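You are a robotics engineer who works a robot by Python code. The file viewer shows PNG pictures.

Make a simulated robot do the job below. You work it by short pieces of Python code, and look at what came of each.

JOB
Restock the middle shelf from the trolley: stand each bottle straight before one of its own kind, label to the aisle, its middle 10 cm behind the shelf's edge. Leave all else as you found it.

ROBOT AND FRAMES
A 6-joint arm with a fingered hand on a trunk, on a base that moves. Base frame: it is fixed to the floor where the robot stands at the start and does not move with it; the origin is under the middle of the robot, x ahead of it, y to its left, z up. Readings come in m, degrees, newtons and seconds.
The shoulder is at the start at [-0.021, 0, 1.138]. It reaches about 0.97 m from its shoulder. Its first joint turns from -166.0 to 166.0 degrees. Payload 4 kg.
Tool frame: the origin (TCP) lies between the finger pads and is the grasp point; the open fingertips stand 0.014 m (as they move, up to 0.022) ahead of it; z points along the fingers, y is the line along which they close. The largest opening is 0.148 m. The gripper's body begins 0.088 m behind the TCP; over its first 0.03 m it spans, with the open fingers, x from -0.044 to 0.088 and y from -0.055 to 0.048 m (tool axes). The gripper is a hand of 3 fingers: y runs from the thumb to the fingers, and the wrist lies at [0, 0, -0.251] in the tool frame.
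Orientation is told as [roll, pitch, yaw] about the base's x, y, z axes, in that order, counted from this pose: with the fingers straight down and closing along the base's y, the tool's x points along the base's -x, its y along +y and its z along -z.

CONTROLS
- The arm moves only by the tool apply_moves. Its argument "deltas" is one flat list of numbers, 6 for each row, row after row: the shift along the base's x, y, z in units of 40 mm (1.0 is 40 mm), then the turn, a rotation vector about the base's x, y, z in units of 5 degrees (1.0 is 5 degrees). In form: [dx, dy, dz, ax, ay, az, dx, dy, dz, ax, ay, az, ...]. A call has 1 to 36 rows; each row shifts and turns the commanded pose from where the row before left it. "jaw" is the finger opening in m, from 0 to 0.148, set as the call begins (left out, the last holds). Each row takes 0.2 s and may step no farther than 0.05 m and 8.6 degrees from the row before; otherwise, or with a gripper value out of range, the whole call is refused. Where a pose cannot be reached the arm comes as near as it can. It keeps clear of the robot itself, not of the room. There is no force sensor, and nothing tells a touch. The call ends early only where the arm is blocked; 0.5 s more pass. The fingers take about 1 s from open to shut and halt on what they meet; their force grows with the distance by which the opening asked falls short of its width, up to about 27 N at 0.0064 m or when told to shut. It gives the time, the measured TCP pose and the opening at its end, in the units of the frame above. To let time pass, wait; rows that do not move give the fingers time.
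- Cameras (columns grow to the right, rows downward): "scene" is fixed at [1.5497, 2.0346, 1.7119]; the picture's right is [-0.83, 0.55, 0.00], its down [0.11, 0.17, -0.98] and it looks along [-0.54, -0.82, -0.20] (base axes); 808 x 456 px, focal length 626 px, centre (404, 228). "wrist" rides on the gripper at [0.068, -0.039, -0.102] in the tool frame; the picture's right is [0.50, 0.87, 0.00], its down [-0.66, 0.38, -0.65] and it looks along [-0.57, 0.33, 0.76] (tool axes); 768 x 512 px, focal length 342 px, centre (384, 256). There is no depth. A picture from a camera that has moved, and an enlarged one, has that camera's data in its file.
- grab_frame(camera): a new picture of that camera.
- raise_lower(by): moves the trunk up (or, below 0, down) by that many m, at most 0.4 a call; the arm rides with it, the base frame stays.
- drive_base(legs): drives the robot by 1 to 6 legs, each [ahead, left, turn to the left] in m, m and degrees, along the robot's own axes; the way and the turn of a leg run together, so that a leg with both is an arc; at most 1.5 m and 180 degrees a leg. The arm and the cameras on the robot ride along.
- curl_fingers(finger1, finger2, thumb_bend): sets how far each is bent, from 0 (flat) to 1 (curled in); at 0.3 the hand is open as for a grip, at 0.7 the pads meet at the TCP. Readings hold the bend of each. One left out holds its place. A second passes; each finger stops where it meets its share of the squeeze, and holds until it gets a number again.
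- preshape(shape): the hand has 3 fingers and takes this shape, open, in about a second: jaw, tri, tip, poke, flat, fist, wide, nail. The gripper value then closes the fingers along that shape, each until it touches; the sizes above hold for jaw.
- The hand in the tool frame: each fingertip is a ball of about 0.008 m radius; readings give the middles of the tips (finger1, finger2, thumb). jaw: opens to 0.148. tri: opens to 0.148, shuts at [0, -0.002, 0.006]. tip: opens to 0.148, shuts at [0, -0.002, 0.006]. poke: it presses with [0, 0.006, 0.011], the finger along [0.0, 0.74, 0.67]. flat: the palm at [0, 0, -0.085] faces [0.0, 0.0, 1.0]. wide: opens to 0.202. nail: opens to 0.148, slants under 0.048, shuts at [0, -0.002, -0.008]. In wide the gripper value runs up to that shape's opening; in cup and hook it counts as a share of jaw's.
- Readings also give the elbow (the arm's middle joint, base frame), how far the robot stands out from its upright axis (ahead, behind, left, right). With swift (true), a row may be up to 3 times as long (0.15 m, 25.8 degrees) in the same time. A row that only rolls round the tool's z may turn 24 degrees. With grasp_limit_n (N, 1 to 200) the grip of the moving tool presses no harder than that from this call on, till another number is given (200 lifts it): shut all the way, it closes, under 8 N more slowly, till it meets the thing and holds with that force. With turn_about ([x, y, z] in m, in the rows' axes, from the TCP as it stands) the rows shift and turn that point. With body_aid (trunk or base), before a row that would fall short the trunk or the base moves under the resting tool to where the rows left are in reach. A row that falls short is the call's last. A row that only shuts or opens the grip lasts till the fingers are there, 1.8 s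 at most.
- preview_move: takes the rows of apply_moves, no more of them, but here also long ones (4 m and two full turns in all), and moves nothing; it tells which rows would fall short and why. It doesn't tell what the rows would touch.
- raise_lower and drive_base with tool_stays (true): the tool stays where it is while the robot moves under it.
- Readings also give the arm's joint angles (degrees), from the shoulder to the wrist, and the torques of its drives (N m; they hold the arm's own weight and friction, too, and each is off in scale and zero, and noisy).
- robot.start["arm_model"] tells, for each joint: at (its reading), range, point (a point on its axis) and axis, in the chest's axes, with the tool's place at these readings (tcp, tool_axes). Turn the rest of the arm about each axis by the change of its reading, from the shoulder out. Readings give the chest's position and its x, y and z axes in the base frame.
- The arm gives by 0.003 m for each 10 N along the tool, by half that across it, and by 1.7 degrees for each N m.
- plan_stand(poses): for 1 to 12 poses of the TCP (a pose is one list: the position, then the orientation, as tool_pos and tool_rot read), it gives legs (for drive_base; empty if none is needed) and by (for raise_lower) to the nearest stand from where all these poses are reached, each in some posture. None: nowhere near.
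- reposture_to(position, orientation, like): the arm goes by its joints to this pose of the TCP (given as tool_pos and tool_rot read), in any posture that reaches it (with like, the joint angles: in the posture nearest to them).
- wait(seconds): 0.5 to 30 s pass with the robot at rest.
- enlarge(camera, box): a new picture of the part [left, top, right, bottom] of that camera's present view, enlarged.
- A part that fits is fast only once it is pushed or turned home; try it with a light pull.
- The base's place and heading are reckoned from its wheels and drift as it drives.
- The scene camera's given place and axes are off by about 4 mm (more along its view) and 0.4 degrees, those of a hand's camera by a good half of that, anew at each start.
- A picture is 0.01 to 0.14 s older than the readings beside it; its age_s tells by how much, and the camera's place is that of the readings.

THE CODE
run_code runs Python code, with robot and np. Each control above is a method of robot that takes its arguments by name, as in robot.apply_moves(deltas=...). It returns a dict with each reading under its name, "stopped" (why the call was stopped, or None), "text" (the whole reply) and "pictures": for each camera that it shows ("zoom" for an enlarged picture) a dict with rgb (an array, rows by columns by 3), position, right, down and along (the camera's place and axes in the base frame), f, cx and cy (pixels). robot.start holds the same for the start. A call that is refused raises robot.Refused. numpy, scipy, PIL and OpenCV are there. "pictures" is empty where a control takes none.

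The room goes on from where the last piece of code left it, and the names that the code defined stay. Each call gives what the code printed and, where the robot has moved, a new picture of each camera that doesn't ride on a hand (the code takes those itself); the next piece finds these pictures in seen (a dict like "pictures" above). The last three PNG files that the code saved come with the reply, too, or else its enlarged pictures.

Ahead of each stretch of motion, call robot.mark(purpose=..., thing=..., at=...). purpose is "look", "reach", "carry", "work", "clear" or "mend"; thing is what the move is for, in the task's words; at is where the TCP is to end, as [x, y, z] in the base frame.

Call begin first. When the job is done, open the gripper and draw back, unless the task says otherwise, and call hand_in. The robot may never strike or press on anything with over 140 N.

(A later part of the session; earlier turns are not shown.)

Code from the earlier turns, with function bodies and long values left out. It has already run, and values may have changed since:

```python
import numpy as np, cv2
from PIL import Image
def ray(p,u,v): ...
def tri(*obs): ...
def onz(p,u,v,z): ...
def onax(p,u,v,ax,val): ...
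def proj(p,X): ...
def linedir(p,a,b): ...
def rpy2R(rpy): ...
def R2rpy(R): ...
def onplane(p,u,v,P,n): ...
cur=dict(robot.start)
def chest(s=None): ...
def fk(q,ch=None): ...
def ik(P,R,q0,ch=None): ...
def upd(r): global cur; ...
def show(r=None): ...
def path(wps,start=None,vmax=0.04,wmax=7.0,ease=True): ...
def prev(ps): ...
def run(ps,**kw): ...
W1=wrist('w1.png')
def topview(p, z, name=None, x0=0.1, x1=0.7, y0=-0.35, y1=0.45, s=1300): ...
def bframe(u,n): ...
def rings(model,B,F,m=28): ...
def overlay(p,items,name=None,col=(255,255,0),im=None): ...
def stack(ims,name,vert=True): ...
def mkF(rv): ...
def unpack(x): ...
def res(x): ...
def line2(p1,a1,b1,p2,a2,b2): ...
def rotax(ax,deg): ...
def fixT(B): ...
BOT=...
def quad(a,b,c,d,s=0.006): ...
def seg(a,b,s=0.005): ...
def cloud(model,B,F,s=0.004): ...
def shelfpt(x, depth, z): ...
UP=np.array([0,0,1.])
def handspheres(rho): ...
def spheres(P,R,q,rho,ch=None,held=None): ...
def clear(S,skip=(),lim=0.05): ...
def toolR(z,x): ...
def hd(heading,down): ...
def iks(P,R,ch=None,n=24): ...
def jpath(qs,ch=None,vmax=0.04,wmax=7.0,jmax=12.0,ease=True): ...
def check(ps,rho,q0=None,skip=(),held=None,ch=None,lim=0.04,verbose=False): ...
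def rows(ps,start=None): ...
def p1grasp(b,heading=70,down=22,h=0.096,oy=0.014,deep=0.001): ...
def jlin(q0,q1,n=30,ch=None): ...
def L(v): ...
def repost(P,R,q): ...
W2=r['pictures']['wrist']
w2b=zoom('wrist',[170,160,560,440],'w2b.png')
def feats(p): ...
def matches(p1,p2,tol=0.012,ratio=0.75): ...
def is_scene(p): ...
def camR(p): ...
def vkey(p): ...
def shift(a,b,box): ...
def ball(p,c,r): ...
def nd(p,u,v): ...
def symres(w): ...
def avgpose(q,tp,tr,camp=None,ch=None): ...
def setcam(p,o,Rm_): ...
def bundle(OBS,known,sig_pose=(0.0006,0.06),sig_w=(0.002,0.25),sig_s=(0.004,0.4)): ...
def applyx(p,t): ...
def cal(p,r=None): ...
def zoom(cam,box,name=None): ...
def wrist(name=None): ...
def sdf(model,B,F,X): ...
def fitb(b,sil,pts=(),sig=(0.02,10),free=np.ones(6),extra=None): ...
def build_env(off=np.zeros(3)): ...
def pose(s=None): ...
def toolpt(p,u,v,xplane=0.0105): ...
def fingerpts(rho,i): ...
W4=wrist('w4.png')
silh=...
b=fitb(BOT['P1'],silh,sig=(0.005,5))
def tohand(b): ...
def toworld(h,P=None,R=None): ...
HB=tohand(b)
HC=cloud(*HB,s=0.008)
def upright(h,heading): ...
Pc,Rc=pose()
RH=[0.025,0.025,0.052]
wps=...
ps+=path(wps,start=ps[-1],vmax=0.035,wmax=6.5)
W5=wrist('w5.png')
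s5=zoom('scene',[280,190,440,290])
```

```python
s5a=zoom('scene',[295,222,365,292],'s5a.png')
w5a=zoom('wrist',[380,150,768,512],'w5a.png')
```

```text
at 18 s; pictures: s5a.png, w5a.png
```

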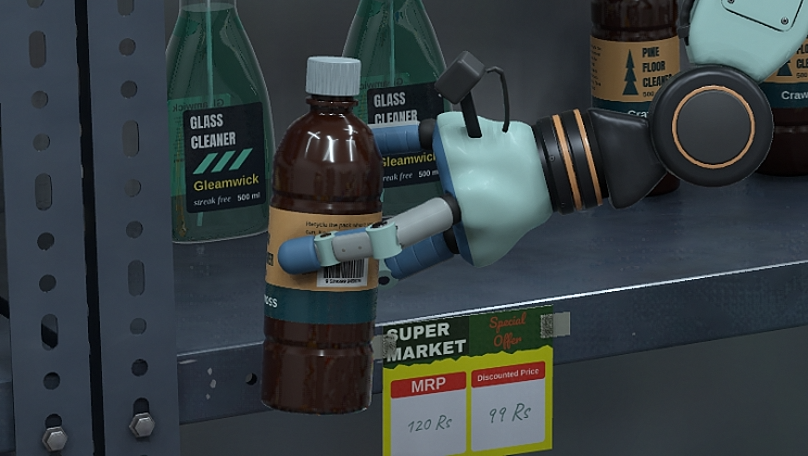

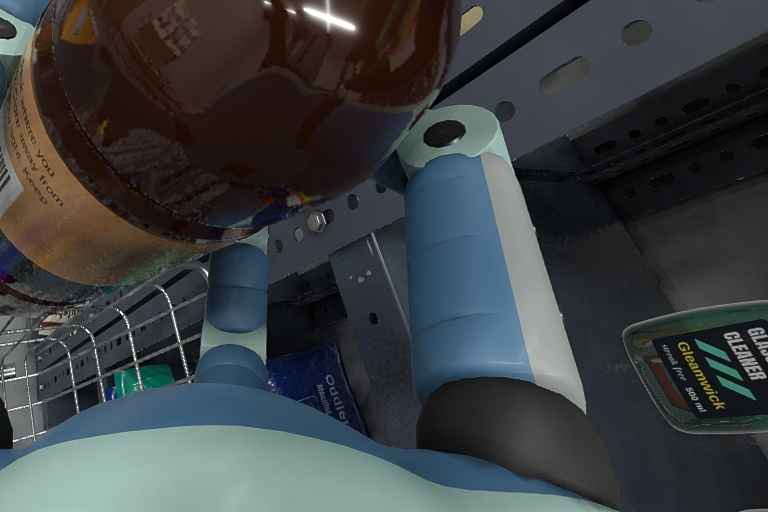

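```python
print('hole',tri((w5a,373,318),(s5a,251,380)),'bolt',tri((w5a,317,221),(s5a,141,426)),'spot',tri((w5a,352,278),(s5a,213,384)))
print('g1 G',tri((w5a,684,348),(s5a,198,187)),'ml',tri((w5a,701,407),(s5a,256,196)),'k',tri((w5a,714,403),(s5a,255,180)))
def line3(p1,a1,b1,p2,a2,b2,xs):
    n1=np.cross(ray(p1,*a1)[1],ray(p1,*b1)[1]);n2=np.cross(ray(p2,*a2)[1],ray(p2,*b2)[1]);out=[]
    for x_ in xs:
        A=np.array([n1[1:],n2[1:]]);b_=np.array([n1@p1['position']-n1[0]*x_,n2@p2['position']-n2[0]*x_]);out.append(np.r_[x_,np.linalg.solve(A,b_)])
    return np.array(out)
print(line3(w5a,(370,234),(407,322),s5a,(180,355),(800,252),[0.52,0.45]))
sil=[(W5,[(300,78),(262,150),(225,215),(196,275),(197,335),(240,372),(330,345),(420,315),(490,278),(535,215),(552,150),(350,38),(400,19),(600,92),(536,5)]),
     (s5a,[(273,190),(269,250),(265,330),(263,395),(382,200),(378,290),(374,350),(307,75),(361,78),(315,412),(335,56)])]
b=fitb(toworld(HB),sil,sig=(0.01,8));HB=tohand(b);print(HB[1:])
stack([overlay(W5,rings(*b)),overlay(s5a,rings(*b))],'o1.png')
```

```text
hole (array([ 0.4878, -0.3029,  0.9823]), [0.001, 0.001]) bolt (array([ 0.5642, -0.303 ,  0.9642]), [0.0008, 0.0008]) spot (array([ 0.5161, -0.2959,  0.985 ]), [0.0005, 0.0005])
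g1 G (array([ 0.4058, -0.56  ,  1.0482]), [0.0005, 0.0005]) ml (array([ 0.3653, -0.5529,  1.0382]), [0.0011, 0.0011]) k (array([ 0.3696, -0.5432,  1.0514]), [0.0002, 0.0002])
[[ 0.52   -0.3058  1.005 ]
 [ 0.45   -0.308   1.0045]]
res [ 0.3 -1.   0.2  0.4 -3.6 -1.4 -0.9  0.8  1.7 -0.5 -1.4 -0.1 -0.2 -3.7 -8.9 -0.3 -0.2 -0.7  0.3  0.   1.1  1.   1.1  0.3  1.1  2.3] 
B [ 0.5464 -0.0842  1.0289] u [-0.1211 -0.0426  0.9917] n [ 0.9329 -0.3463  0.0991]
[array([-0.0985, -0.0278,  0.0166]), array([[ 0.073 ,  0.3161,  0.9459],
       [-0.9925, -0.0706,  0.1002],
       [-0.0984,  0.9461, -0.3086]])]
at 18 s; pictures: o1.png
```

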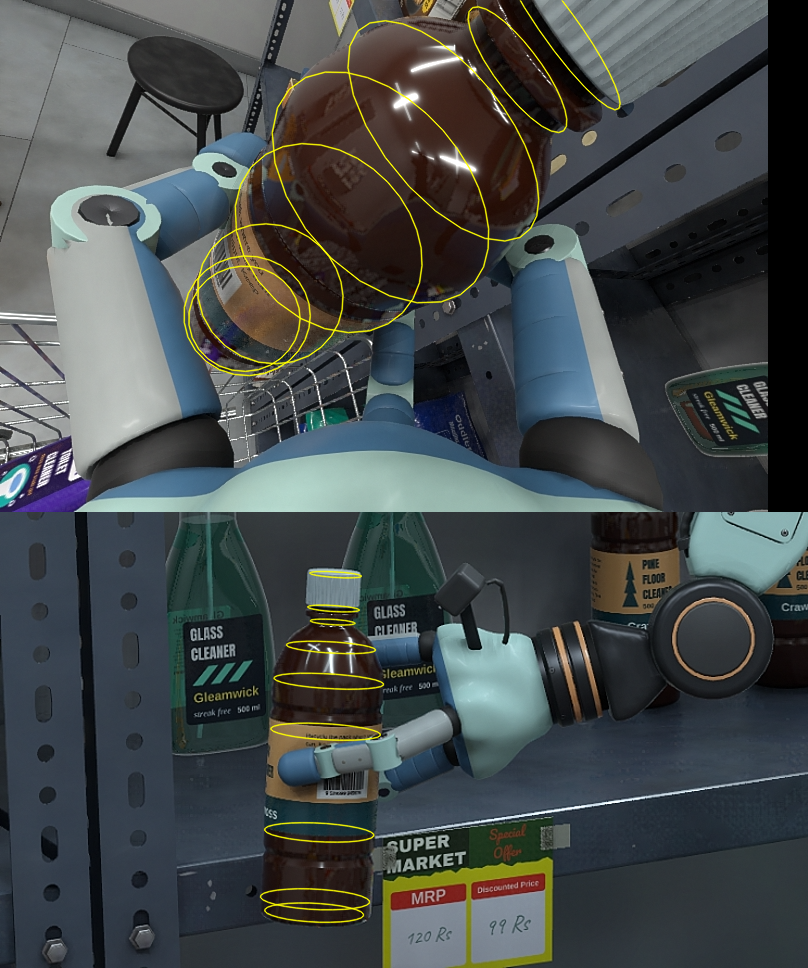

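```python
PINE=[(0.002,0,.029,.029,2),(0.01,0,.032,.032,2),(0.05,0,.032,.032,2),(0.11,0,.032,.032,2),(0.143,0,.032,.032,2),(0.158,0,.029,.029,2),(0.167,0,.0225,.0225,2),(0.175,0,.013,.013,2),(0.179,0,.013,.013,2),(0.181,0,.0155,.0155,2),(0.206,0,.0155,.0155,2)]
for k in ('P2','p1','p2'): BOT[k][0]=PINE
b[0]=PINE;b=fitb(b,sil,sig=(0.01,8));HB=tohand(b);print(HB[1:]);HC=cloud(*HB,s=0.008)
ZS=1.005;BOT['g1'][1]=np.array([0.385,-0.58,ZS]);build_env()
def chat(x,y,h=0):  # chest pose for a given base place
    cp,cR=np.array(robot.start['chest position']),np.array(robot.start['chest axes']).T;Rz=rotax(UP,h)
    return Rz@cp+[x,y,0],Rz@cR
def place(h,xy,heading,dz=0):
    R=upright(h,heading);return np.array([xy[0],xy[1],ZS+dz])-R@h[1],R
chA=chat(-0.13,0.15);tgt=shelfpt(-0.08,0.10,0)
for hdg in (-157,-120,-92,-60,-36):
    P,R=place(HB,tgt,hdg);q,e=ik(P,R,[70,20,0,120,0,-60,90],chA);print(hdg,P,q.round(),round(e,1),clear(spheres(P,R,q,0.082,chA),lim=0.08))
```

```text
res [ 0.2 -0.5  0.4  0.2 -4.5 -2.  -1.1  0.5  0.3 -1.2 -1.2 -1.2 -0.4 -5.  -8.9 -0.3 -0.1 -0.5 -0.1  0.   0.9  0.8  0.4 -0.  -0.6  1.2] 
B [ 0.5465 -0.0836  1.0269] u [-0.1215 -0.05    0.9913] n [ 0.9331 -0.3462  0.0969]
[array([-0.1004, -0.0284,  0.0169]), array([[ 0.0797,  0.3141,  0.946 ],
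       [-0.9917, -0.0708,  0.1071],
       [-0.1006,  0.9467, -0.3059]])]
-157 [-0.105  -0.3721  1.1082] [ 59.  32.   0. 103. 112. -78.  41.] 0.0 {'f2-shelf': 0.028, 'th-p2': 0.061, 'fore-upper': 0.07}
-120 [-0.1065 -0.3866  1.1082] [ 65.  18.   0. 131.  69. -53.  59.] 0.0 {'f2-shelf': 0.028}
-92 [-0.1016 -0.3965  1.1082] [ 81.  15.   0. 140.  12. -48.  86.] 0.0 {'f2-shelf': 0.028}
-60 [-0.0911 -0.4035  1.1082] [101.  21.   0. 134. -50. -58. 110.] 0.0 {'f2-shelf': 0.028, 'f1-p2': 0.072}
-36 [-0.0817 -0.4044  1.1082] [107.  30.   0. 118. -81. -70. 120.] 0.0 {'fore-tags': 0.024, 'f2-shelf': 0.028, 'fore-upper': 0.054, 'wrist-tags': 0.063, 'f1-p2': 0.066}
at 18 s; pictures: none, as the robot has not moved
```

```python
chA=chat(-0.11,0.20)
for hdg in (-157,-92,-36):
    P,R=place(HB,tgt,hdg);q,e=ik(P,R,[70,20,0,120,0,-60,90],chA);print(hdg,P,q.round(),round(e,1),clear(spheres(P,R,q,0.082,chA),lim=0.08))
r=upd(robot.drive_base(legs=[[-0.11,0.20,0.0]]));show(r);print(r['text'])
s6=zoom('scene',[300,190,460,300]);overlay(s6,rings(*toworld(HB)),'o2.png')
W6=wrist('w6.png')
```

```text
-157 [-0.105  -0.3721  1.1082] [ 64.  36.   0.  96. 110. -76.  37.] 0.0 {'f2-shelf': 0.028, 'th-p2': 0.061}
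-92 [-0.1016 -0.3965  1.1082] [ 85.  20.   0. 132.   7. -44.  88.] 0.0 {'f2-shelf': 0.028}
-36 [-0.0817 -0.4044  1.1082] [108.  36.   0. 107. -84. -70. 125.] 0.0 {'f2-shelf': 0.028, 'fore-tags': 0.033, 'wrist-tags': 0.063, 'fore-upper': 0.066, 'f1-p2': 0.066}
stopped None | pos [0.4285, 0.0896, 1.1285] rot [1.5, 77.4, 156.6] gap 0.0586 bend [0.71, 0.67, 0.45] q [1.3, 12.0, 0.0, 135.9, 28.7, -54.6, 77.7] base [-0.1105, 0.2025, 0.3] t 20.7
clock: 20.7
tool_pos: [0.4285, 0.0896, 1.1285]
tool_rot: [1.5, 77.4, 156.6]
finger_gap: 0.0586
shape: jaw
bend: [0.71, 0.67, 0.45]
fingertips: [[0.0028, 0.0157, -0.0029], [-0.0121, 0.015, 0.0007], [0.0002, -0.0513, 0.0047]]
joint angles: [1.3, 12.0, 0.0, 135.9, 28.7, -54.6, 77.7]
joint torques: [-0.28, -17.82, -0.29, -7.03, -0.28, -2.32, 0.04]
elbow: [0.0239, 0.197, 1.4798]
trunk travel left (down, up): [-0.286, 0.031]
robot x, y, heading: [-0.1105, 0.2025, 0.3]
stands out: [0.578, 0.269, 0.313, 0.26]
chest position: [-0.1607, 0.2007, 1.1418]
chest axes: [[0.9928, 0.0023, -0.1194], [-0.0023, 1.0, -0.0003], [0.1194, 0.0006, 0.9928]]
at 21 s; pictures: scene, o2.png, w6.png
```

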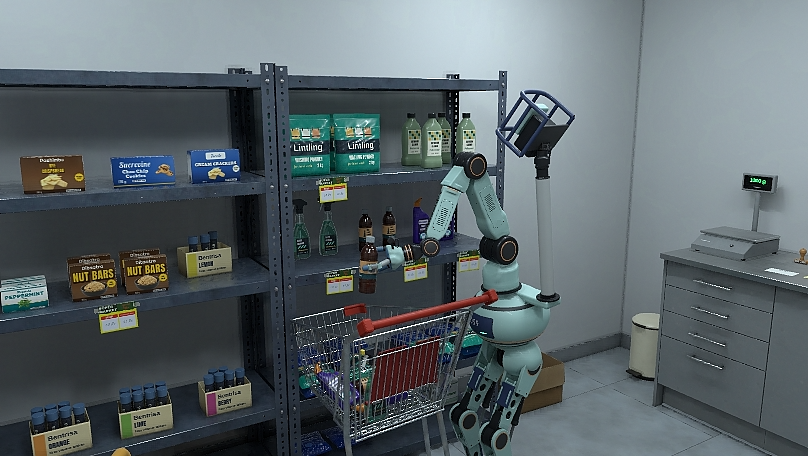

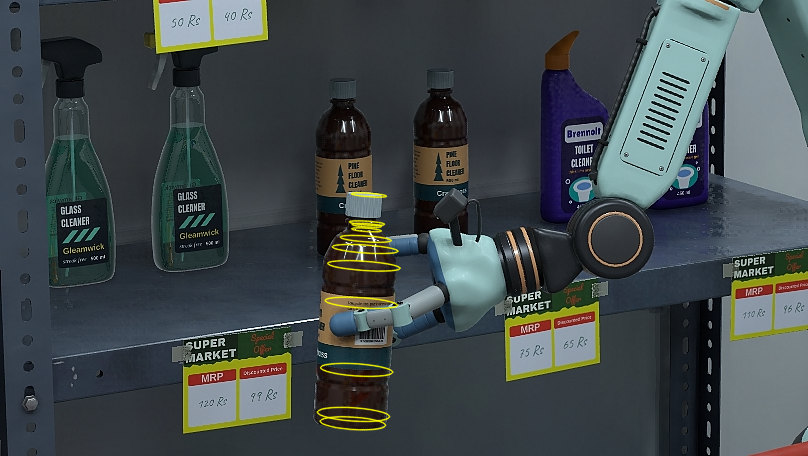

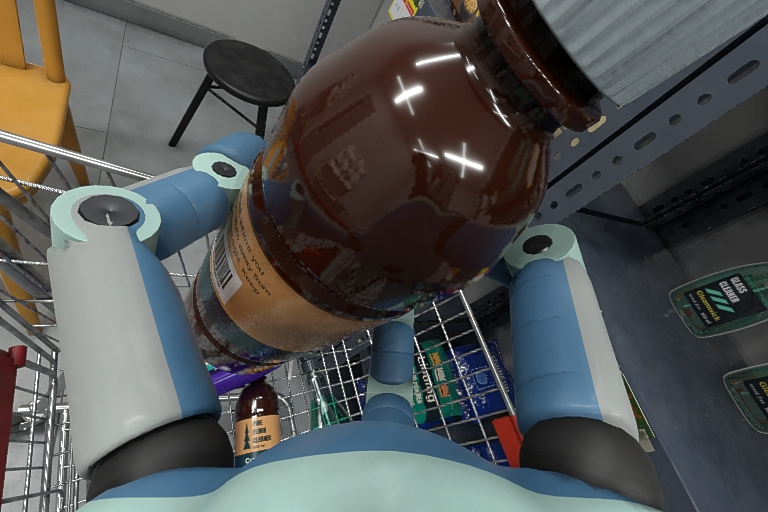

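```python
Pp,Rp=place(HB,tgt,-157)
wps=[([0.36,-0.07,1.14],upright(HB,-60)),([0.12,-0.18,1.14],upright(HB,-122)),(Pp+[0.055,0.10,0.022],upright(HB,-152)),(Pp+[0,0,0.012],Rp)]
ps=path(wps,vmax=0.04,wmax=7);qe=check(ps,RH,held=HC,verbose=True,lim=0.06);prev(ps)
```

```text
0 [0.423 0.068 1.131] [  3.  12.   0. 135.  32. -53.  75.] 0.0 []
1 [0.412 0.03  1.134] [  5.  11.   0. 134.  39. -52.  71.] 0.0 []
2 [ 0.399 -0.005  1.137] [  7.  11.   0. 132.  46. -51.  65.] 0.0 []
3 [ 0.384 -0.036  1.139] [  9.  11.   0. 131.  54. -51.  60.] 0.0 []
4 [ 0.368 -0.061  1.14 ] [ 10.  11.   0. 129.  62. -52.  54.] 0.0 []
5 [ 0.35 -0.08  1.14] [ 10.  12.   0. 127.  69. -54.  51.] 0.0 []
6 [ 0.329 -0.095  1.14 ] [ 11.  13.   0. 126.  76. -57.  49.] 0.0 []
7 [ 0.306 -0.108  1.14 ] [ 12.  13.   0. 125.  82. -61.  47.] 0.0 []
8 [ 0.28  -0.119  1.14 ] [ 12.  14.   0. 124.  87. -64.  46.] 0.0 []
9 [ 0.253 -0.129  1.14 ] [ 14.  14.   0. 124.  92. -67.  46.] 0.0 []
10 [ 0.225 -0.139  1.14 ] [ 15.  14.   0. 123.  96. -70.  45.] 0.0 []
11 [ 0.195 -0.149  1.14 ] [ 18.  15.   0. 123. 100. -73.  45.] 0.0 []
12 [ 0.165 -0.16   1.14 ] [ 21.  15.   0. 122. 103. -75.  45.] 0.0 []
13 [ 0.135 -0.173  1.14 ] [ 24.  16.   0. 121. 106. -76.  45.] 0.0 []
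14 [ 0.102 -0.189  1.14 ] [ 29.  17.   0. 120. 109. -78.  45.] 0.0 []
15 [ 0.066 -0.204  1.139] [ 34.  17.   0. 120. 110. -78.  45.] 0.0 []
16 [ 0.03  -0.22   1.137] [ 39.  18.   0. 119. 111. -78.  45.] 0.0 [('held-shelf', 0.047)]
17 [-0.005 -0.238  1.134] [ 44.  20.   0. 118. 111. -78.  45.] 0.0 [('held-shelf', 0.032)]
18 [-0.037 -0.26   1.132] [ 50.  23.   0. 114. 112. -78.  43.] 0.0 [('held-shelf', 0.025)]
19 [-0.064 -0.288  1.129] [ 55.  26.   0. 110. 112. -78.  42.] 0.0 [('held-shelf', 0.022)]
20 [-0.084 -0.322  1.125] [ 59.  29.   0. 105. 111. -77.  39.] 0.0 [('held-shelf', 0.019)]
21 [-0.1   -0.357  1.122] [ 63.  34.   0.  98. 110. -76.  36.] 0.0 [('held-shelf', 0.015)]
22 [-0.105 -0.372  1.12 ] [ 64.  35.   0.  95. 110. -76.  35.] 0.0 [('held-shelf', 0.014)]
23 rows; end q [ 63.8  35.4   0.   95.2 110.1 -76.2  35. ] max joint step 8.0 ik err 0.0 [('held-shelf', (0.014, 22))]
23 rows: every row is in reach
fingertips at the last pose, as now bent (base frame): [[-0.111, -0.358, 1.125], [-0.11, -0.356, 1.11], [-0.088, -0.42, 1.113]]
at 21 s; pictures: scene
```

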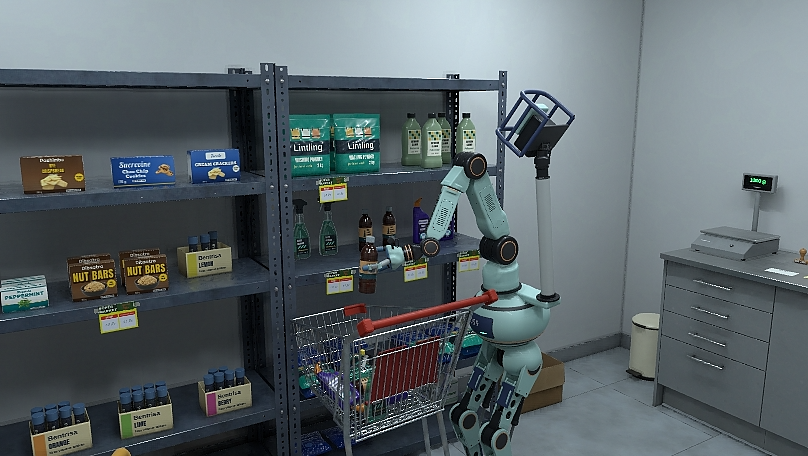

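```python
r=run(ps);print(cur['fingertips'],cur['joint torques'])
b=toworld(HB);print(b[1],b[2][:,2])
W7=wrist('w7.png');s7=zoom('scene',[375,205,465,275],'s7.png')
overlay(s7,rings(*b),'o1.png');
```

```text
stopped None | pos [-0.1053, -0.3723, 1.1194] rot [19.9, 71.1, 43.9] gap 0.0577 bend [0.71, 0.67, 0.46] q [63.8, 35.3, 0.0, 95.4, 110.0, -76.3, 35.0] base [-0.1107, 0.2027, 0.3] t 25.9
[[0.0017, 0.0168, -0.0023], [-0.011, 0.0166, -0.0003], [0.0003, -0.0506, 0.0058]] [2.21, -23.64, -0.21, -7.2, -1.56, -1.46, 0.08]
[-0.0849 -0.3812  1.0165] [ 0.003  -0.0025  1.    ]
at 26 s; pictures: scene, w7.png, s7.png, o1.png
```

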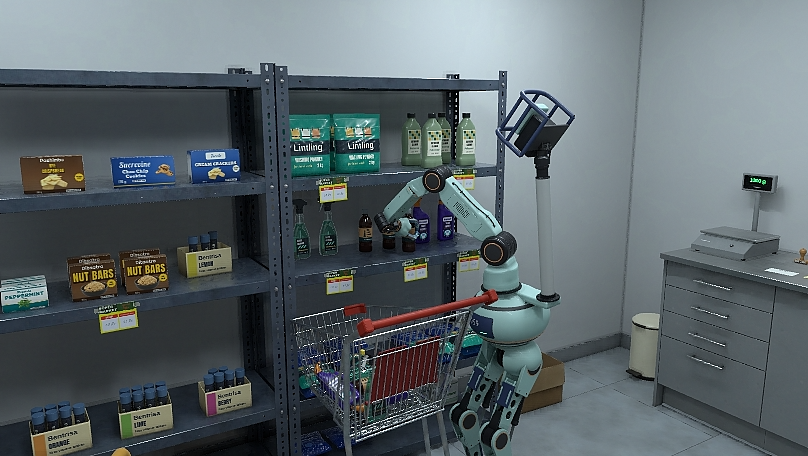

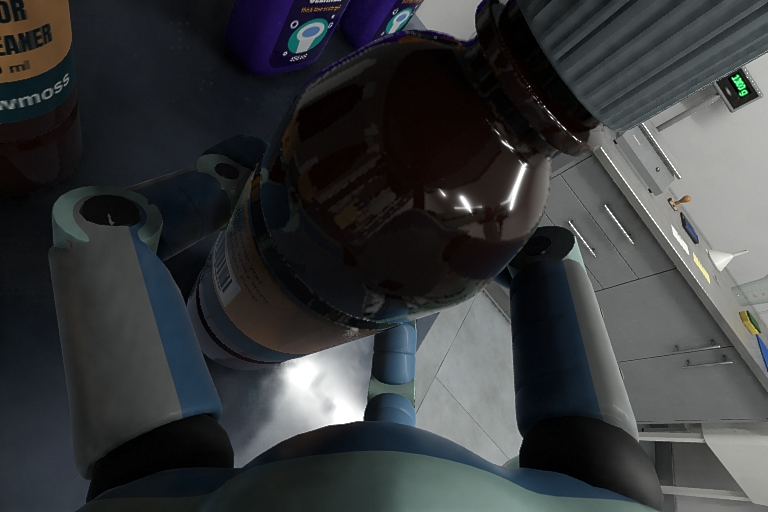

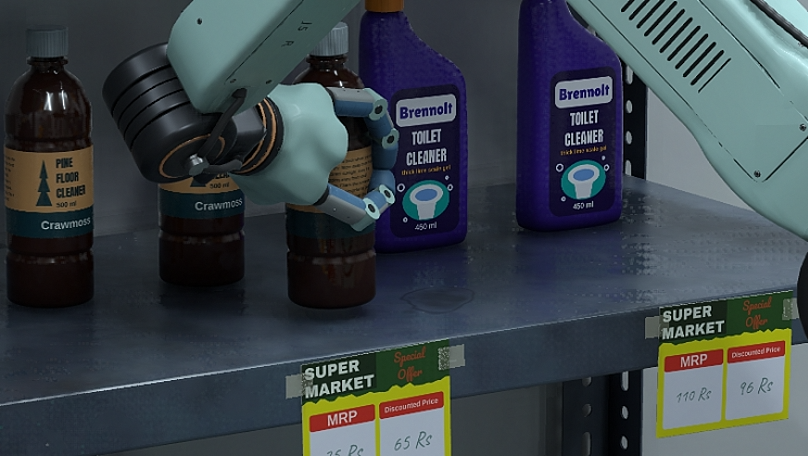

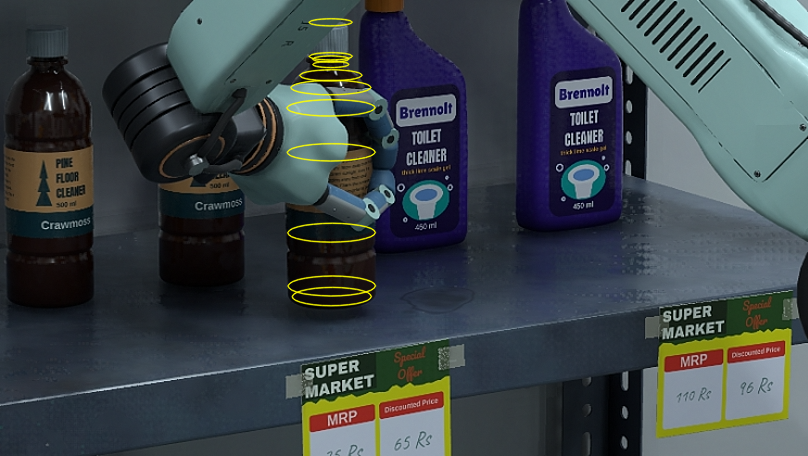

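```python
w7a=zoom('wrist',[215,0,440,110],'w7a.png');w7b=zoom('wrist',[0,0,150,210],'w7b.png');w7c=zoom('wrist',[370,280,520,420])
im=np.clip((w7c['rgb']/255.)**0.6*255,0,255).astype(np.uint8);Image.fromarray(im).save('w7c.png')
```

```text
at 26 s; pictures: w7a.png, w7b.png, w7c.png
```

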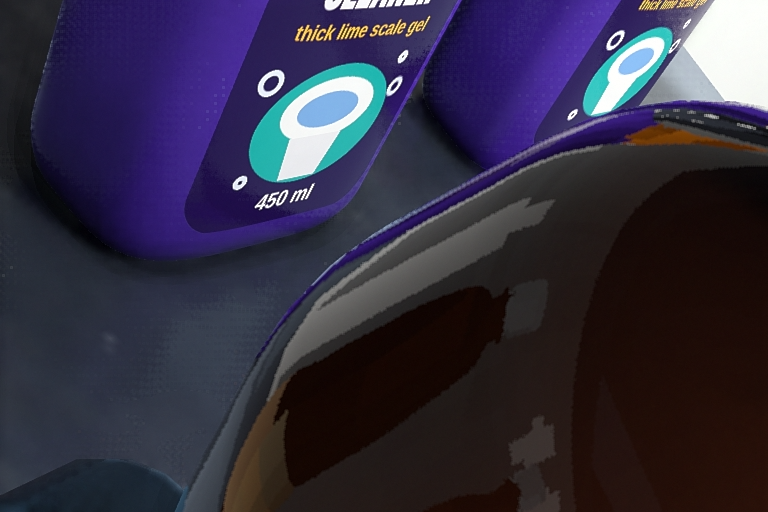

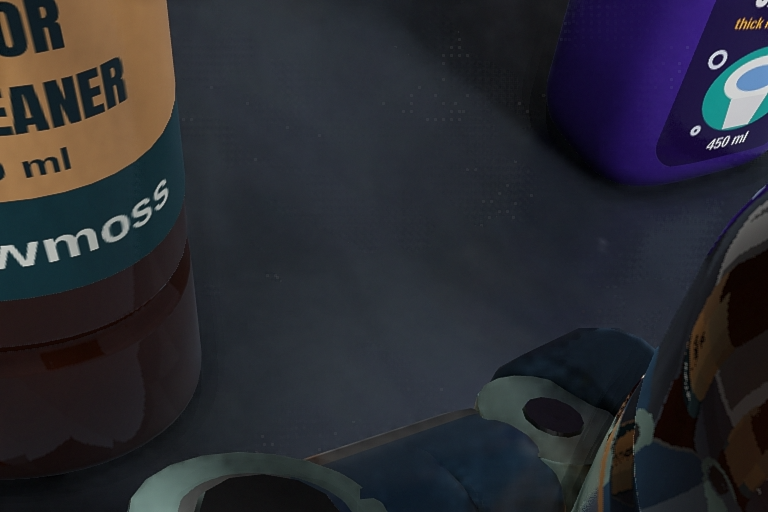

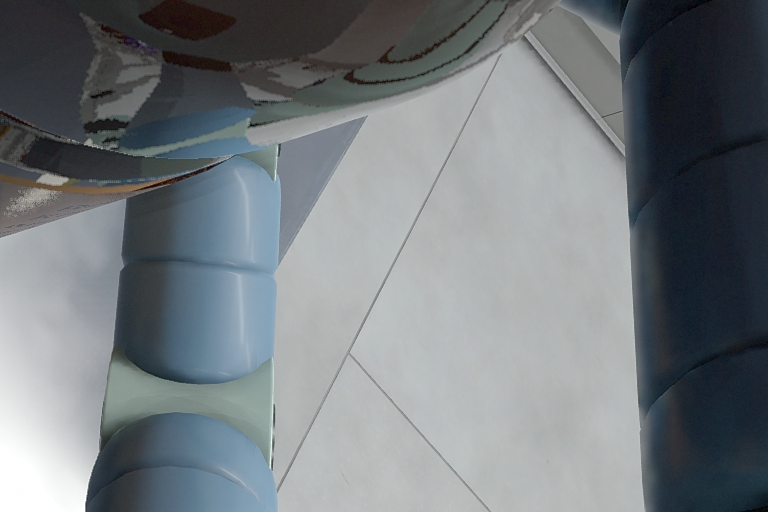

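```python
print('edge',onz(w7c,367,117,ZS),onz(w7c,279,265,ZS), 'floor line',linedir(w7c,(500,55),(278,490))[1])
print(line3(w7c,(367,117),(279,265),s7,(0,405),(790,277),[-0.1,-0.15]))
print('t1 ring',tri((w7a,271,83),(s7,401,187)),'ring2',tri((w7a,394,86),(s7,449,187)),'4',tri((w7a,262,202),(s7,419,227)),'small',tri((w7a,239,183),(s7,405,220)))
print('t2 ring',tri((w7a,615,41),(s7,559,167)),'ring2',tri((w7a,674,46),(s7,606,167)),'small',tri((w7a,572,115),(s7,563,198)))
print('p2 o',tri((w7b,114,229),(s7,232,204)))
print('T2 label: ring above base',(np.array([0.3329,0.1349,0.6069])-BOT['T2'][1])@BOT['T2'][2])
```

```text
edge [-0.2089 -0.2719  1.005 ] [-0.1613 -0.2736  1.005 ] floor line 178.05259752794694
[[-0.1    -0.2774  1.0085]
 [-0.15   -0.2759  1.0088]]
t1 ring (array([-0.2361, -0.5077,  1.0616]), [0.0009, 0.0009]) ring2 (array([-0.2803, -0.5055,  1.0568]), [0.0009, 0.0009]) 4 (array([-0.2532, -0.5077,  1.0274]), [0.0006, 0.0006]) small (array([-0.2406, -0.5081,  1.0349]), [0.0012, 0.0012])
t2 ring (array([-0.3856, -0.5028,  1.0606]), [0.0001, 0.0001]) ring2 (array([-0.4317, -0.5013,  1.0554]), [0.0, 0.0]) small (array([-0.3897, -0.5026,  1.0348]), [0.0001, 0.0001])
p2 o (array([-0.073 , -0.4934,  1.0693]), [0.0025, 0.0025])
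T2 label: ring above base [-0.0256  0.0226  0.0569]
at 26 s; pictures: none, as the robot has not moved
```

```python
SP=np.array([-0.16,-0.2745,0]);a=np.radians(-2.3);SX=np.array([np.cos(a),np.sin(a),0]);SN=np.array([-np.sin(a),np.cos(a),0])
BOT['t1'][1]=np.array([-0.259,-0.53,ZS]);BOT['t2'][1]=np.array([-0.41,-0.525,ZS]);BOT['p2'][1]=np.array([-0.063,-0.524,ZS]);BOT['p1'][1]=np.array([0.07,-0.527,ZS])
build_env()
def slot(k):
    B=BOT[k][1];d=-(B-SP)@SN;return B+SN*(d-0.10)
tgt=slot('p2');print(tgt)
Pp,Rp=place(HB,tgt,-157,-0.002)
ps=path([(Pp+[0,0,0.007],Rp)],vmax=0.012)+path([(Pp,Rp)],start=(Pp+[0,0,0.007],Rp),vmax=0.004,ease=False)
r=run(ps);print(cur['fingertips'],cur['joint torques'],toworld(HB)[1])
```

```text
[-0.0572 -0.3787  1.005 ]
stopped None | pos [-0.0785, -0.3692, 1.1094] rot [17.7, 71.2, 41.9] gap 0.0578 bend [0.71, 0.67, 0.46] q [60.9, 37.2, 0.0, 93.1, 111.8, -78.2, 36.1] base [-0.1107, 0.2027, 0.3] t 27.3
[[0.0033, 0.0173, -0.0014], [-0.0101, 0.0164, 0.0004], [0.0003, -0.0506, 0.0058]] [0.64, -19.74, -0.29, -4.66, 0.23, -0.03, -0.1] [-0.0564 -0.3792  1.0066]
at 27 s; pictures: scene
```

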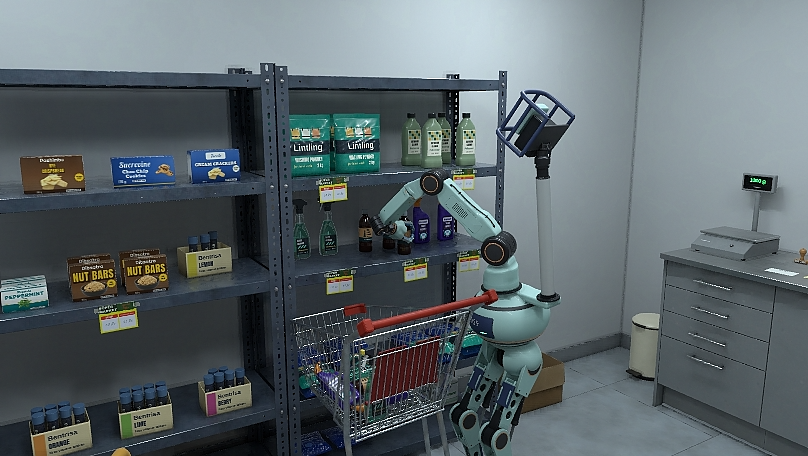

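```python
robot.mark(purpose='clear',thing='pine floor cleaner bottle',at=L(Pp))
r=upd(robot.apply_moves(deltas=[0.]*6,jaw=0.148));show(r);print(pose()[0]-Pp,cur['joint torques'])
W8=wrist();s8=zoom('scene',[375,205,465,275])
b=[PINE,np.r_[tgt[:2],ZS],bframe(UP,hd(-153,0))]
def gam(p,g=0.65): return np.clip((p['rgb']/255.)**g*255,0,255).astype(np.uint8)
overlay(W8,rings(*b),'o1.png',im=gam(W8));overlay(s8,rings(*b),'o2.png');
```

```text
stopped None | pos [-0.0786, -0.3673, 1.106] rot [18.4, 70.9, 42.5] gap 0.1477 bend [0.29, 0.3, 0.3] q [60.9, 37.4, 0.0, 93.2, 111.9, -78.0, 36.1] base [-0.1107, 0.2027, 0.3] t 28.7
[0.0003 0.0013 0.0001] [1.71, -21.65, -0.23, -5.94, -0.75, -0.78, -0.03]
at 29 s; pictures: scene, o1.png, o2.png
```

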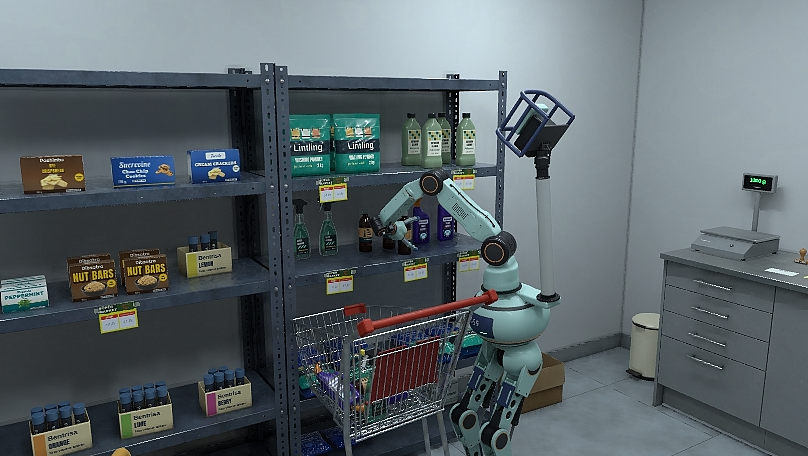

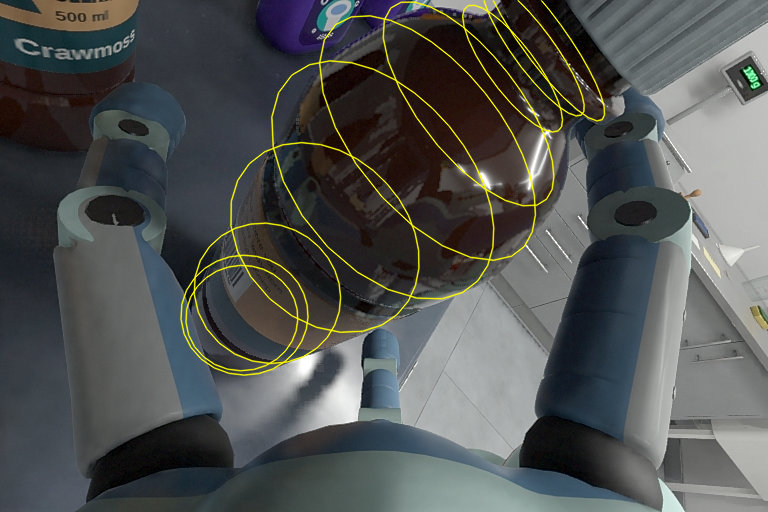

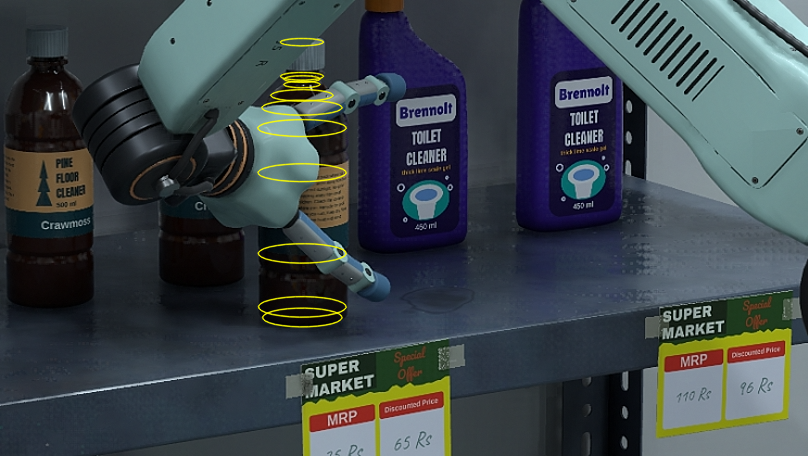

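```python
w8a=zoom('wrist',[160,150,460,390]);Image.fromarray(gam(w8a,0.55)).save('w8a.png')
w8b=zoom('wrist',[200,0,700,330]);Image.fromarray(gam(w8b,0.55)).save('w8b.png')
def surf(b,p,uv):
    o,d=ray(p,*uv);t=np.linspace(0.02,3.5,7000);X=o+d*t[:,None];s=sdf(*b,X);i=np.argmax(s<0) if (s<0).any() else np.argmin(s);return X[i]
def ang(b,p,uv):
    l=(surf(b,p,uv)-b[1])@b[2];return round(float(np.degrees(np.arctan2(l[0],l[1]))),1),round(float(l[2]),4)
bp=BOT['P2'];print('P2 C..s, tree',ang(bp,w2b,(248,217)),ang(bp,w2b,(238,293)),ang(bp,w2b,(293,225)))
```

```text
P2 C..s, tree (-46.9, 0.0643) (30.0, 0.0626) (-41.7, 0.0885)
at 29 s; pictures: w8a.png, w8b.png
```

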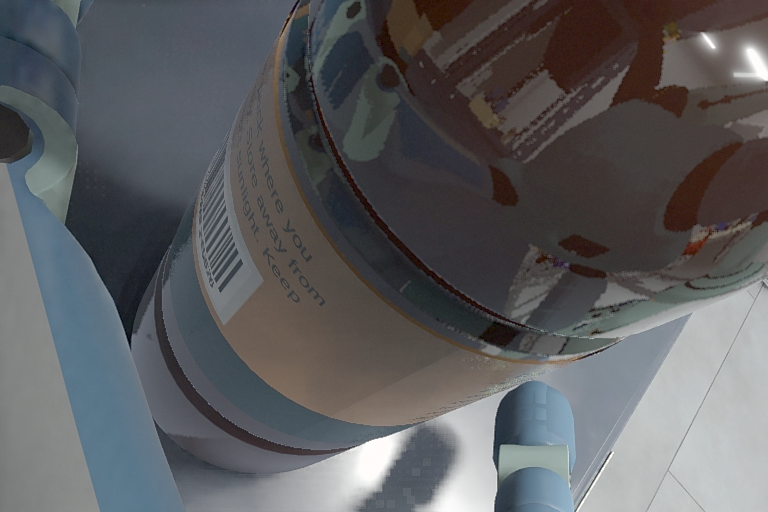

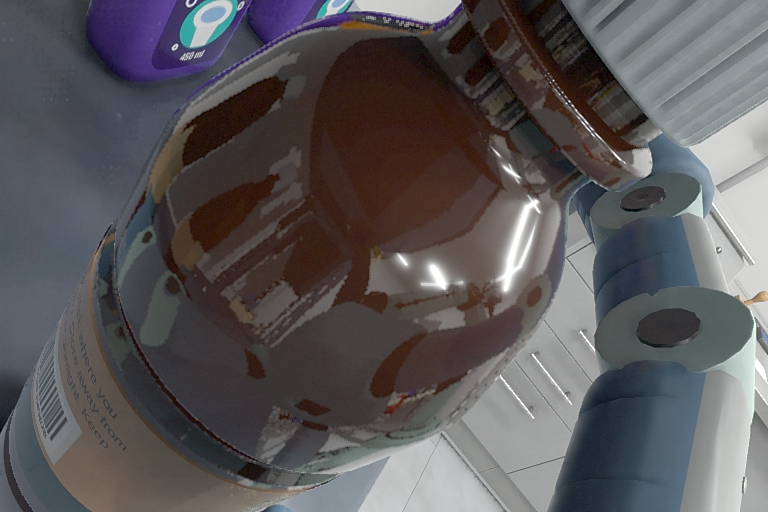

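```python
sil=[(w8a,[(275,45),(232,130),(185,215),(135,320),(150,410),(260,472),(400,432),(520,383),(620,340)]),(w8b,[(180,110),(125,205),(445,430),(520,345),(565,240)])]
b=fitb(b,sil,sig=(0.01,5),free=np.array([1,1,0,0,0,0]))
print('barcode right edge',ang(b,w8a,(245,300)),'left',ang(b,w8a,(215,185)),'mid',ang(b,w8a,(222,245)))
print('edge',onz(w8a,690,315,ZS),onz(w8a,600,455,ZS))
b5=toworld(HB,W5['TP'],W5['TR']);print('earlier barcode',ang(b5,s5a,(319,272)),ang(b5,s5a,(368,272)),'s',ang(b5,s5a,(275,303)))
overlay(w8a,rings(*b),'o1.png',im=gam(w8a));
```

```text
res [ 0.1 -0.1  0.1 -0.1  0.  -0.2  0.4  0.2 -0.2  0.1 -0.4  0.4 -1.5  0.1] 
B [-0.0612 -0.3764  1.005 ] u [0. 0. 1.] n [-0.891 -0.454  0.   ]
barcode right edge (138.3, 0.0902) left (105.1, 0.0893) mid (122.7, 0.0902)
edge [-0.1886 -0.2721  1.005 ] [-0.1129 -0.277   1.005 ]
earlier barcode (78.9, 0.0855) (137.6, 0.085) s (25.9, 0.0636)
at 29 s; pictures: o1.png
```

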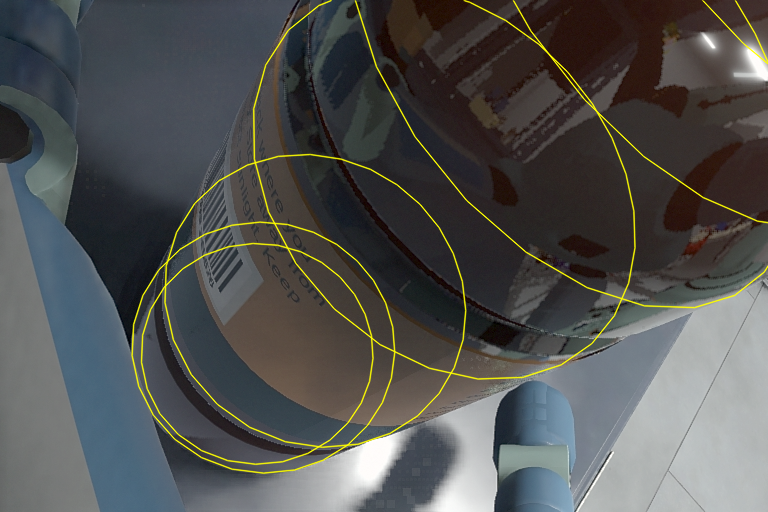

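```python
b[2]=bframe(UP,hd(197,0));BOT['P1']=b;build_env()
def around(B,H,h=0.098,down=14,oy=0.020,oz=0.008):
    R=toolR(hd(H,down),UP);return B+UP*h+R@np.array([0,oy,oz]),R
wps=[around(b[1],H,h=0.101) for H in np.arange(-147,-45,10)]+[around(b[1],-40,oy=0.018)]
ps=path(wps,wmax=7.5);check(ps,0.082,lim=0.045);prev(ps)
robot.mark(purpose='reach',thing='pine floor cleaner bottle',at=L(wps[-1][0]))
r=run(ps)
W9=wrist();overlay(W9,rings(*b),'o1.png',im=gam(W9));s9=zoom('scene',[375,205,465,275]);overlay(s9,rings(*b),'o2.png');
```

```text
17 rows; end q [105.9  35.    0.  114.  -74.2 -70.6 124.6] max joint step 15.1 ik err 0.0 [('f1-P1', (0.011, 0)), ('th-P1', (0.011, 14)), ('f2-shelf', (0.015, 16)), ('f2-P1', (0.016, 16)), ('palm-P1', (0.034, 0)), ('cam-P1', (0.041, 0)), ('th-p2', (0.044, 0)), ('f1-p2', (0.045, 16))]
17 rows: every row is in reach
fingertips at the last pose, as now bent (base frame): [[-0.076, -0.443, 1.168], [-0.102, -0.421, 1.031], [-0.01, -0.338, 1.099]]
stopped None | pos [-0.0675, -0.3962, 1.1025] rot [0.8, 75.9, 140.9] gap 0.1477 bend [0.3, 0.3, 0.3] q [105.8, 34.9, 0.0, 113.9, -74.1, -70.5, 124.5] base [-0.1106, 0.2027, 0.3] t 32.6
at 33 s; pictures: scene, o1.png, o2.png
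```

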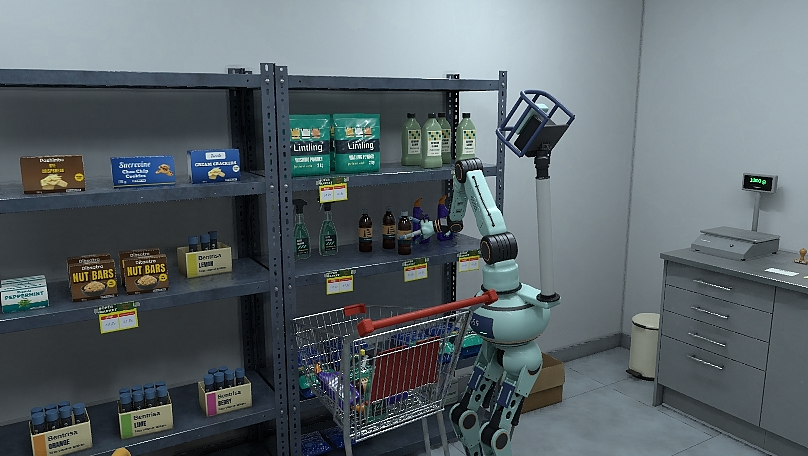

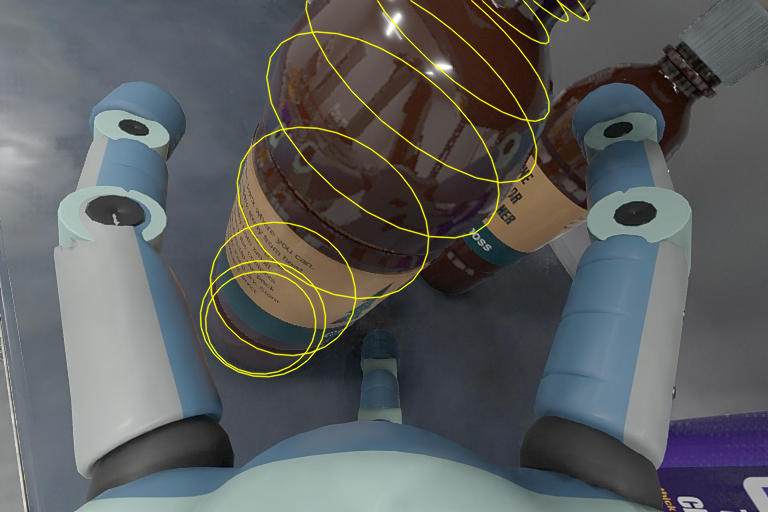

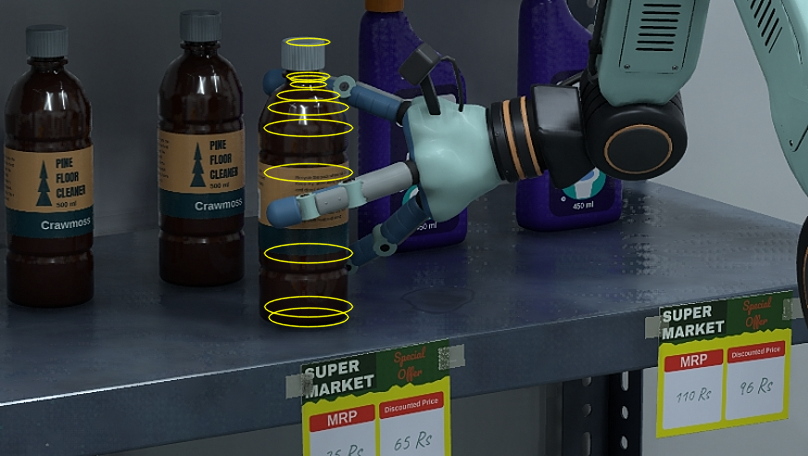

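```python
w9a=zoom('wrist',[190,170,490,390]);w9e=zoom('wrist',[0,150,150,512])
r=upd(robot.apply_moves(deltas=[0.]*6,jaw=0.0,grasp_limit_n=16));show(r);print(cur['fingertips'],cur['joint torques'])
W10=wrist();w10a=zoom('wrist',[170,100,560,390])
stack([gam(w9a),gam(w10a)],'o1.png');overlay(W10,rings(*b),'o2.png',im=gam(W10));Image.fromarray(gam(w9e)).save('o3.png')
```

```text
stopped None | pos [-0.0669, -0.3961, 1.1007] rot [1.2, 75.9, 141.1] gap 0.0577 bend [0.67, 0.65, 0.4] q [105.7, 34.9, 0.0, 113.9, -74.0, -70.5, 124.4] base [-0.1107, 0.2027, 0.3] t 37.9
[[0.0114, 0.0062, 0.006], [-0.0145, 0.0103, 0.0069], [0.0, -0.068, 0.0058]] [1.38, -19.11, -0.32, -5.13, 0.49, -1.34, -0.01]
at 38 s; pictures: scene, o1.png, o2.png, o3.png
```

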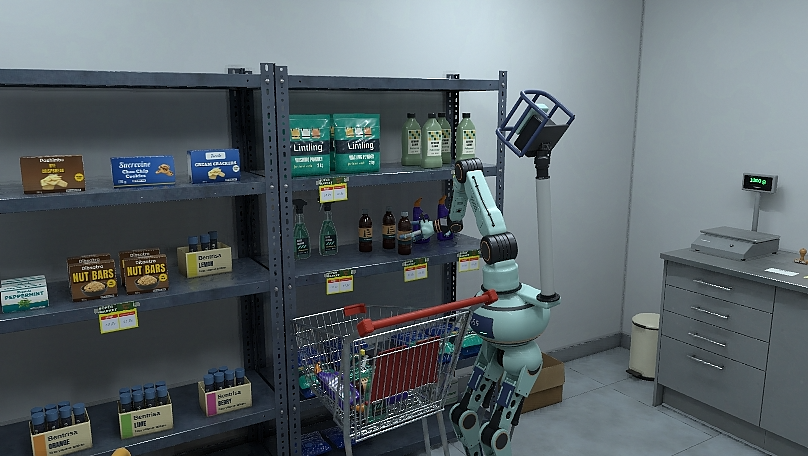

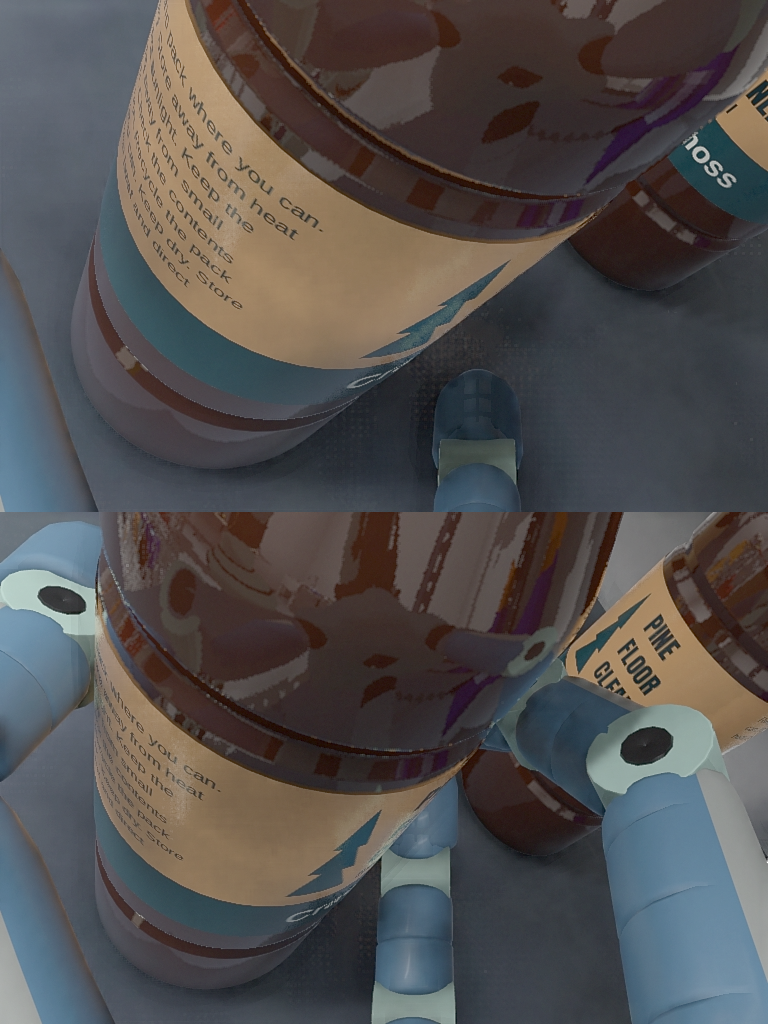

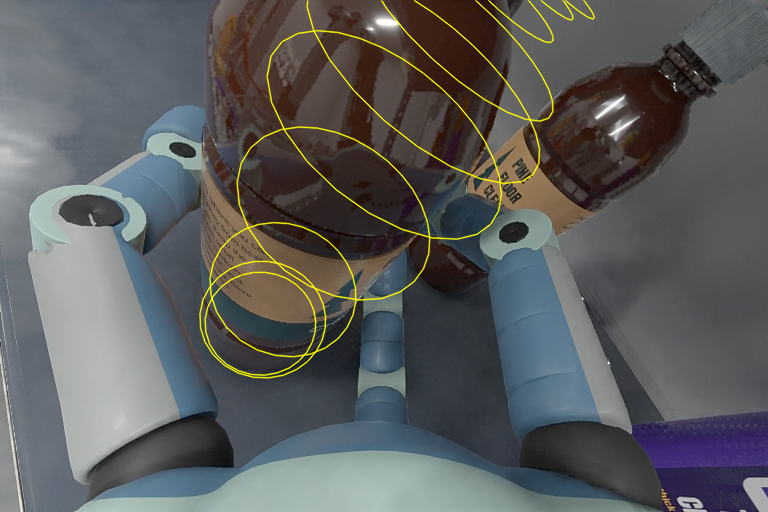

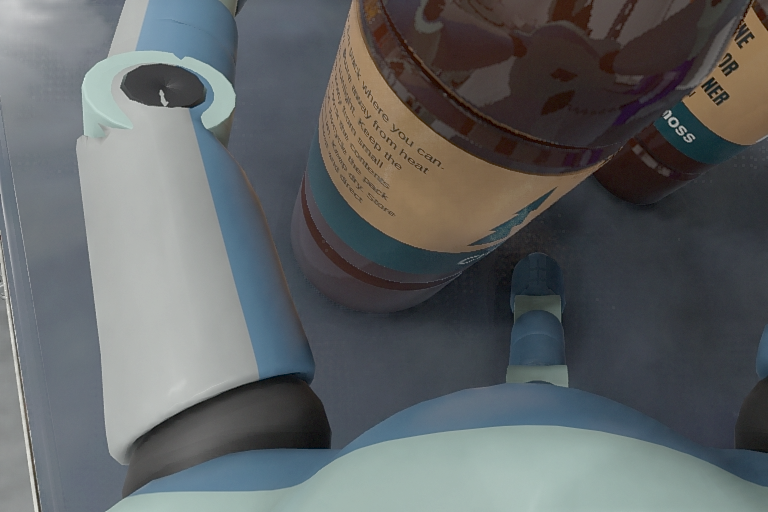

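```python
s10=zoom('scene',[385,205,445,265])
sil=[(w10a,[(101,30),(96,100),(95,250),(96,380),(110,440),(200,478),(290,452),(385,355),(470,250),(560,140),(615,40)]),(W10,[(210,25),(510,20)])]
b10=fitb(b,sil,sig=(0.01,8))
print('before: tree tip,C',ang(b,w9a,(508,261)),ang(b,w9a,(360,382)),' after',ang(b10,w10a,(376,302)),ang(b10,w10a,(298,405)),'P2 tree tip',ang(bp,w2b,(324,228)))
stack([overlay(w10a,rings(*b10),im=gam(w10a)),overlay(s10,rings(*b10))],'o1.png')
print('edge',[onz(w9e,*uv,ZS) for uv in ((3,300),(20,400),(38,505))])
```

```text
res [-0.2  0.3  0.2 -0.3  1.  -1.4 -0.   1.5  0.4 -0.3 -0.5 -0.2 -0.1] 
B [-0.0609 -0.378   1.0074] u [0.064  0.0698 0.9955] n [-0.9537 -0.2895  0.0816]
before: tree tip,C (-29.7, 0.1207) (-29.4, 0.0764)  after (-26.6, 0.1129) (-26.8, 0.0687) P2 tree tip (-41.7, 0.1064)
edge [array([-0.0421, -0.2793,  1.005 ]), array([-0.0695, -0.2787,  1.005 ]), array([-0.0953, -0.2781,  1.005 ])]
at 38 s; pictures: o1.png
```

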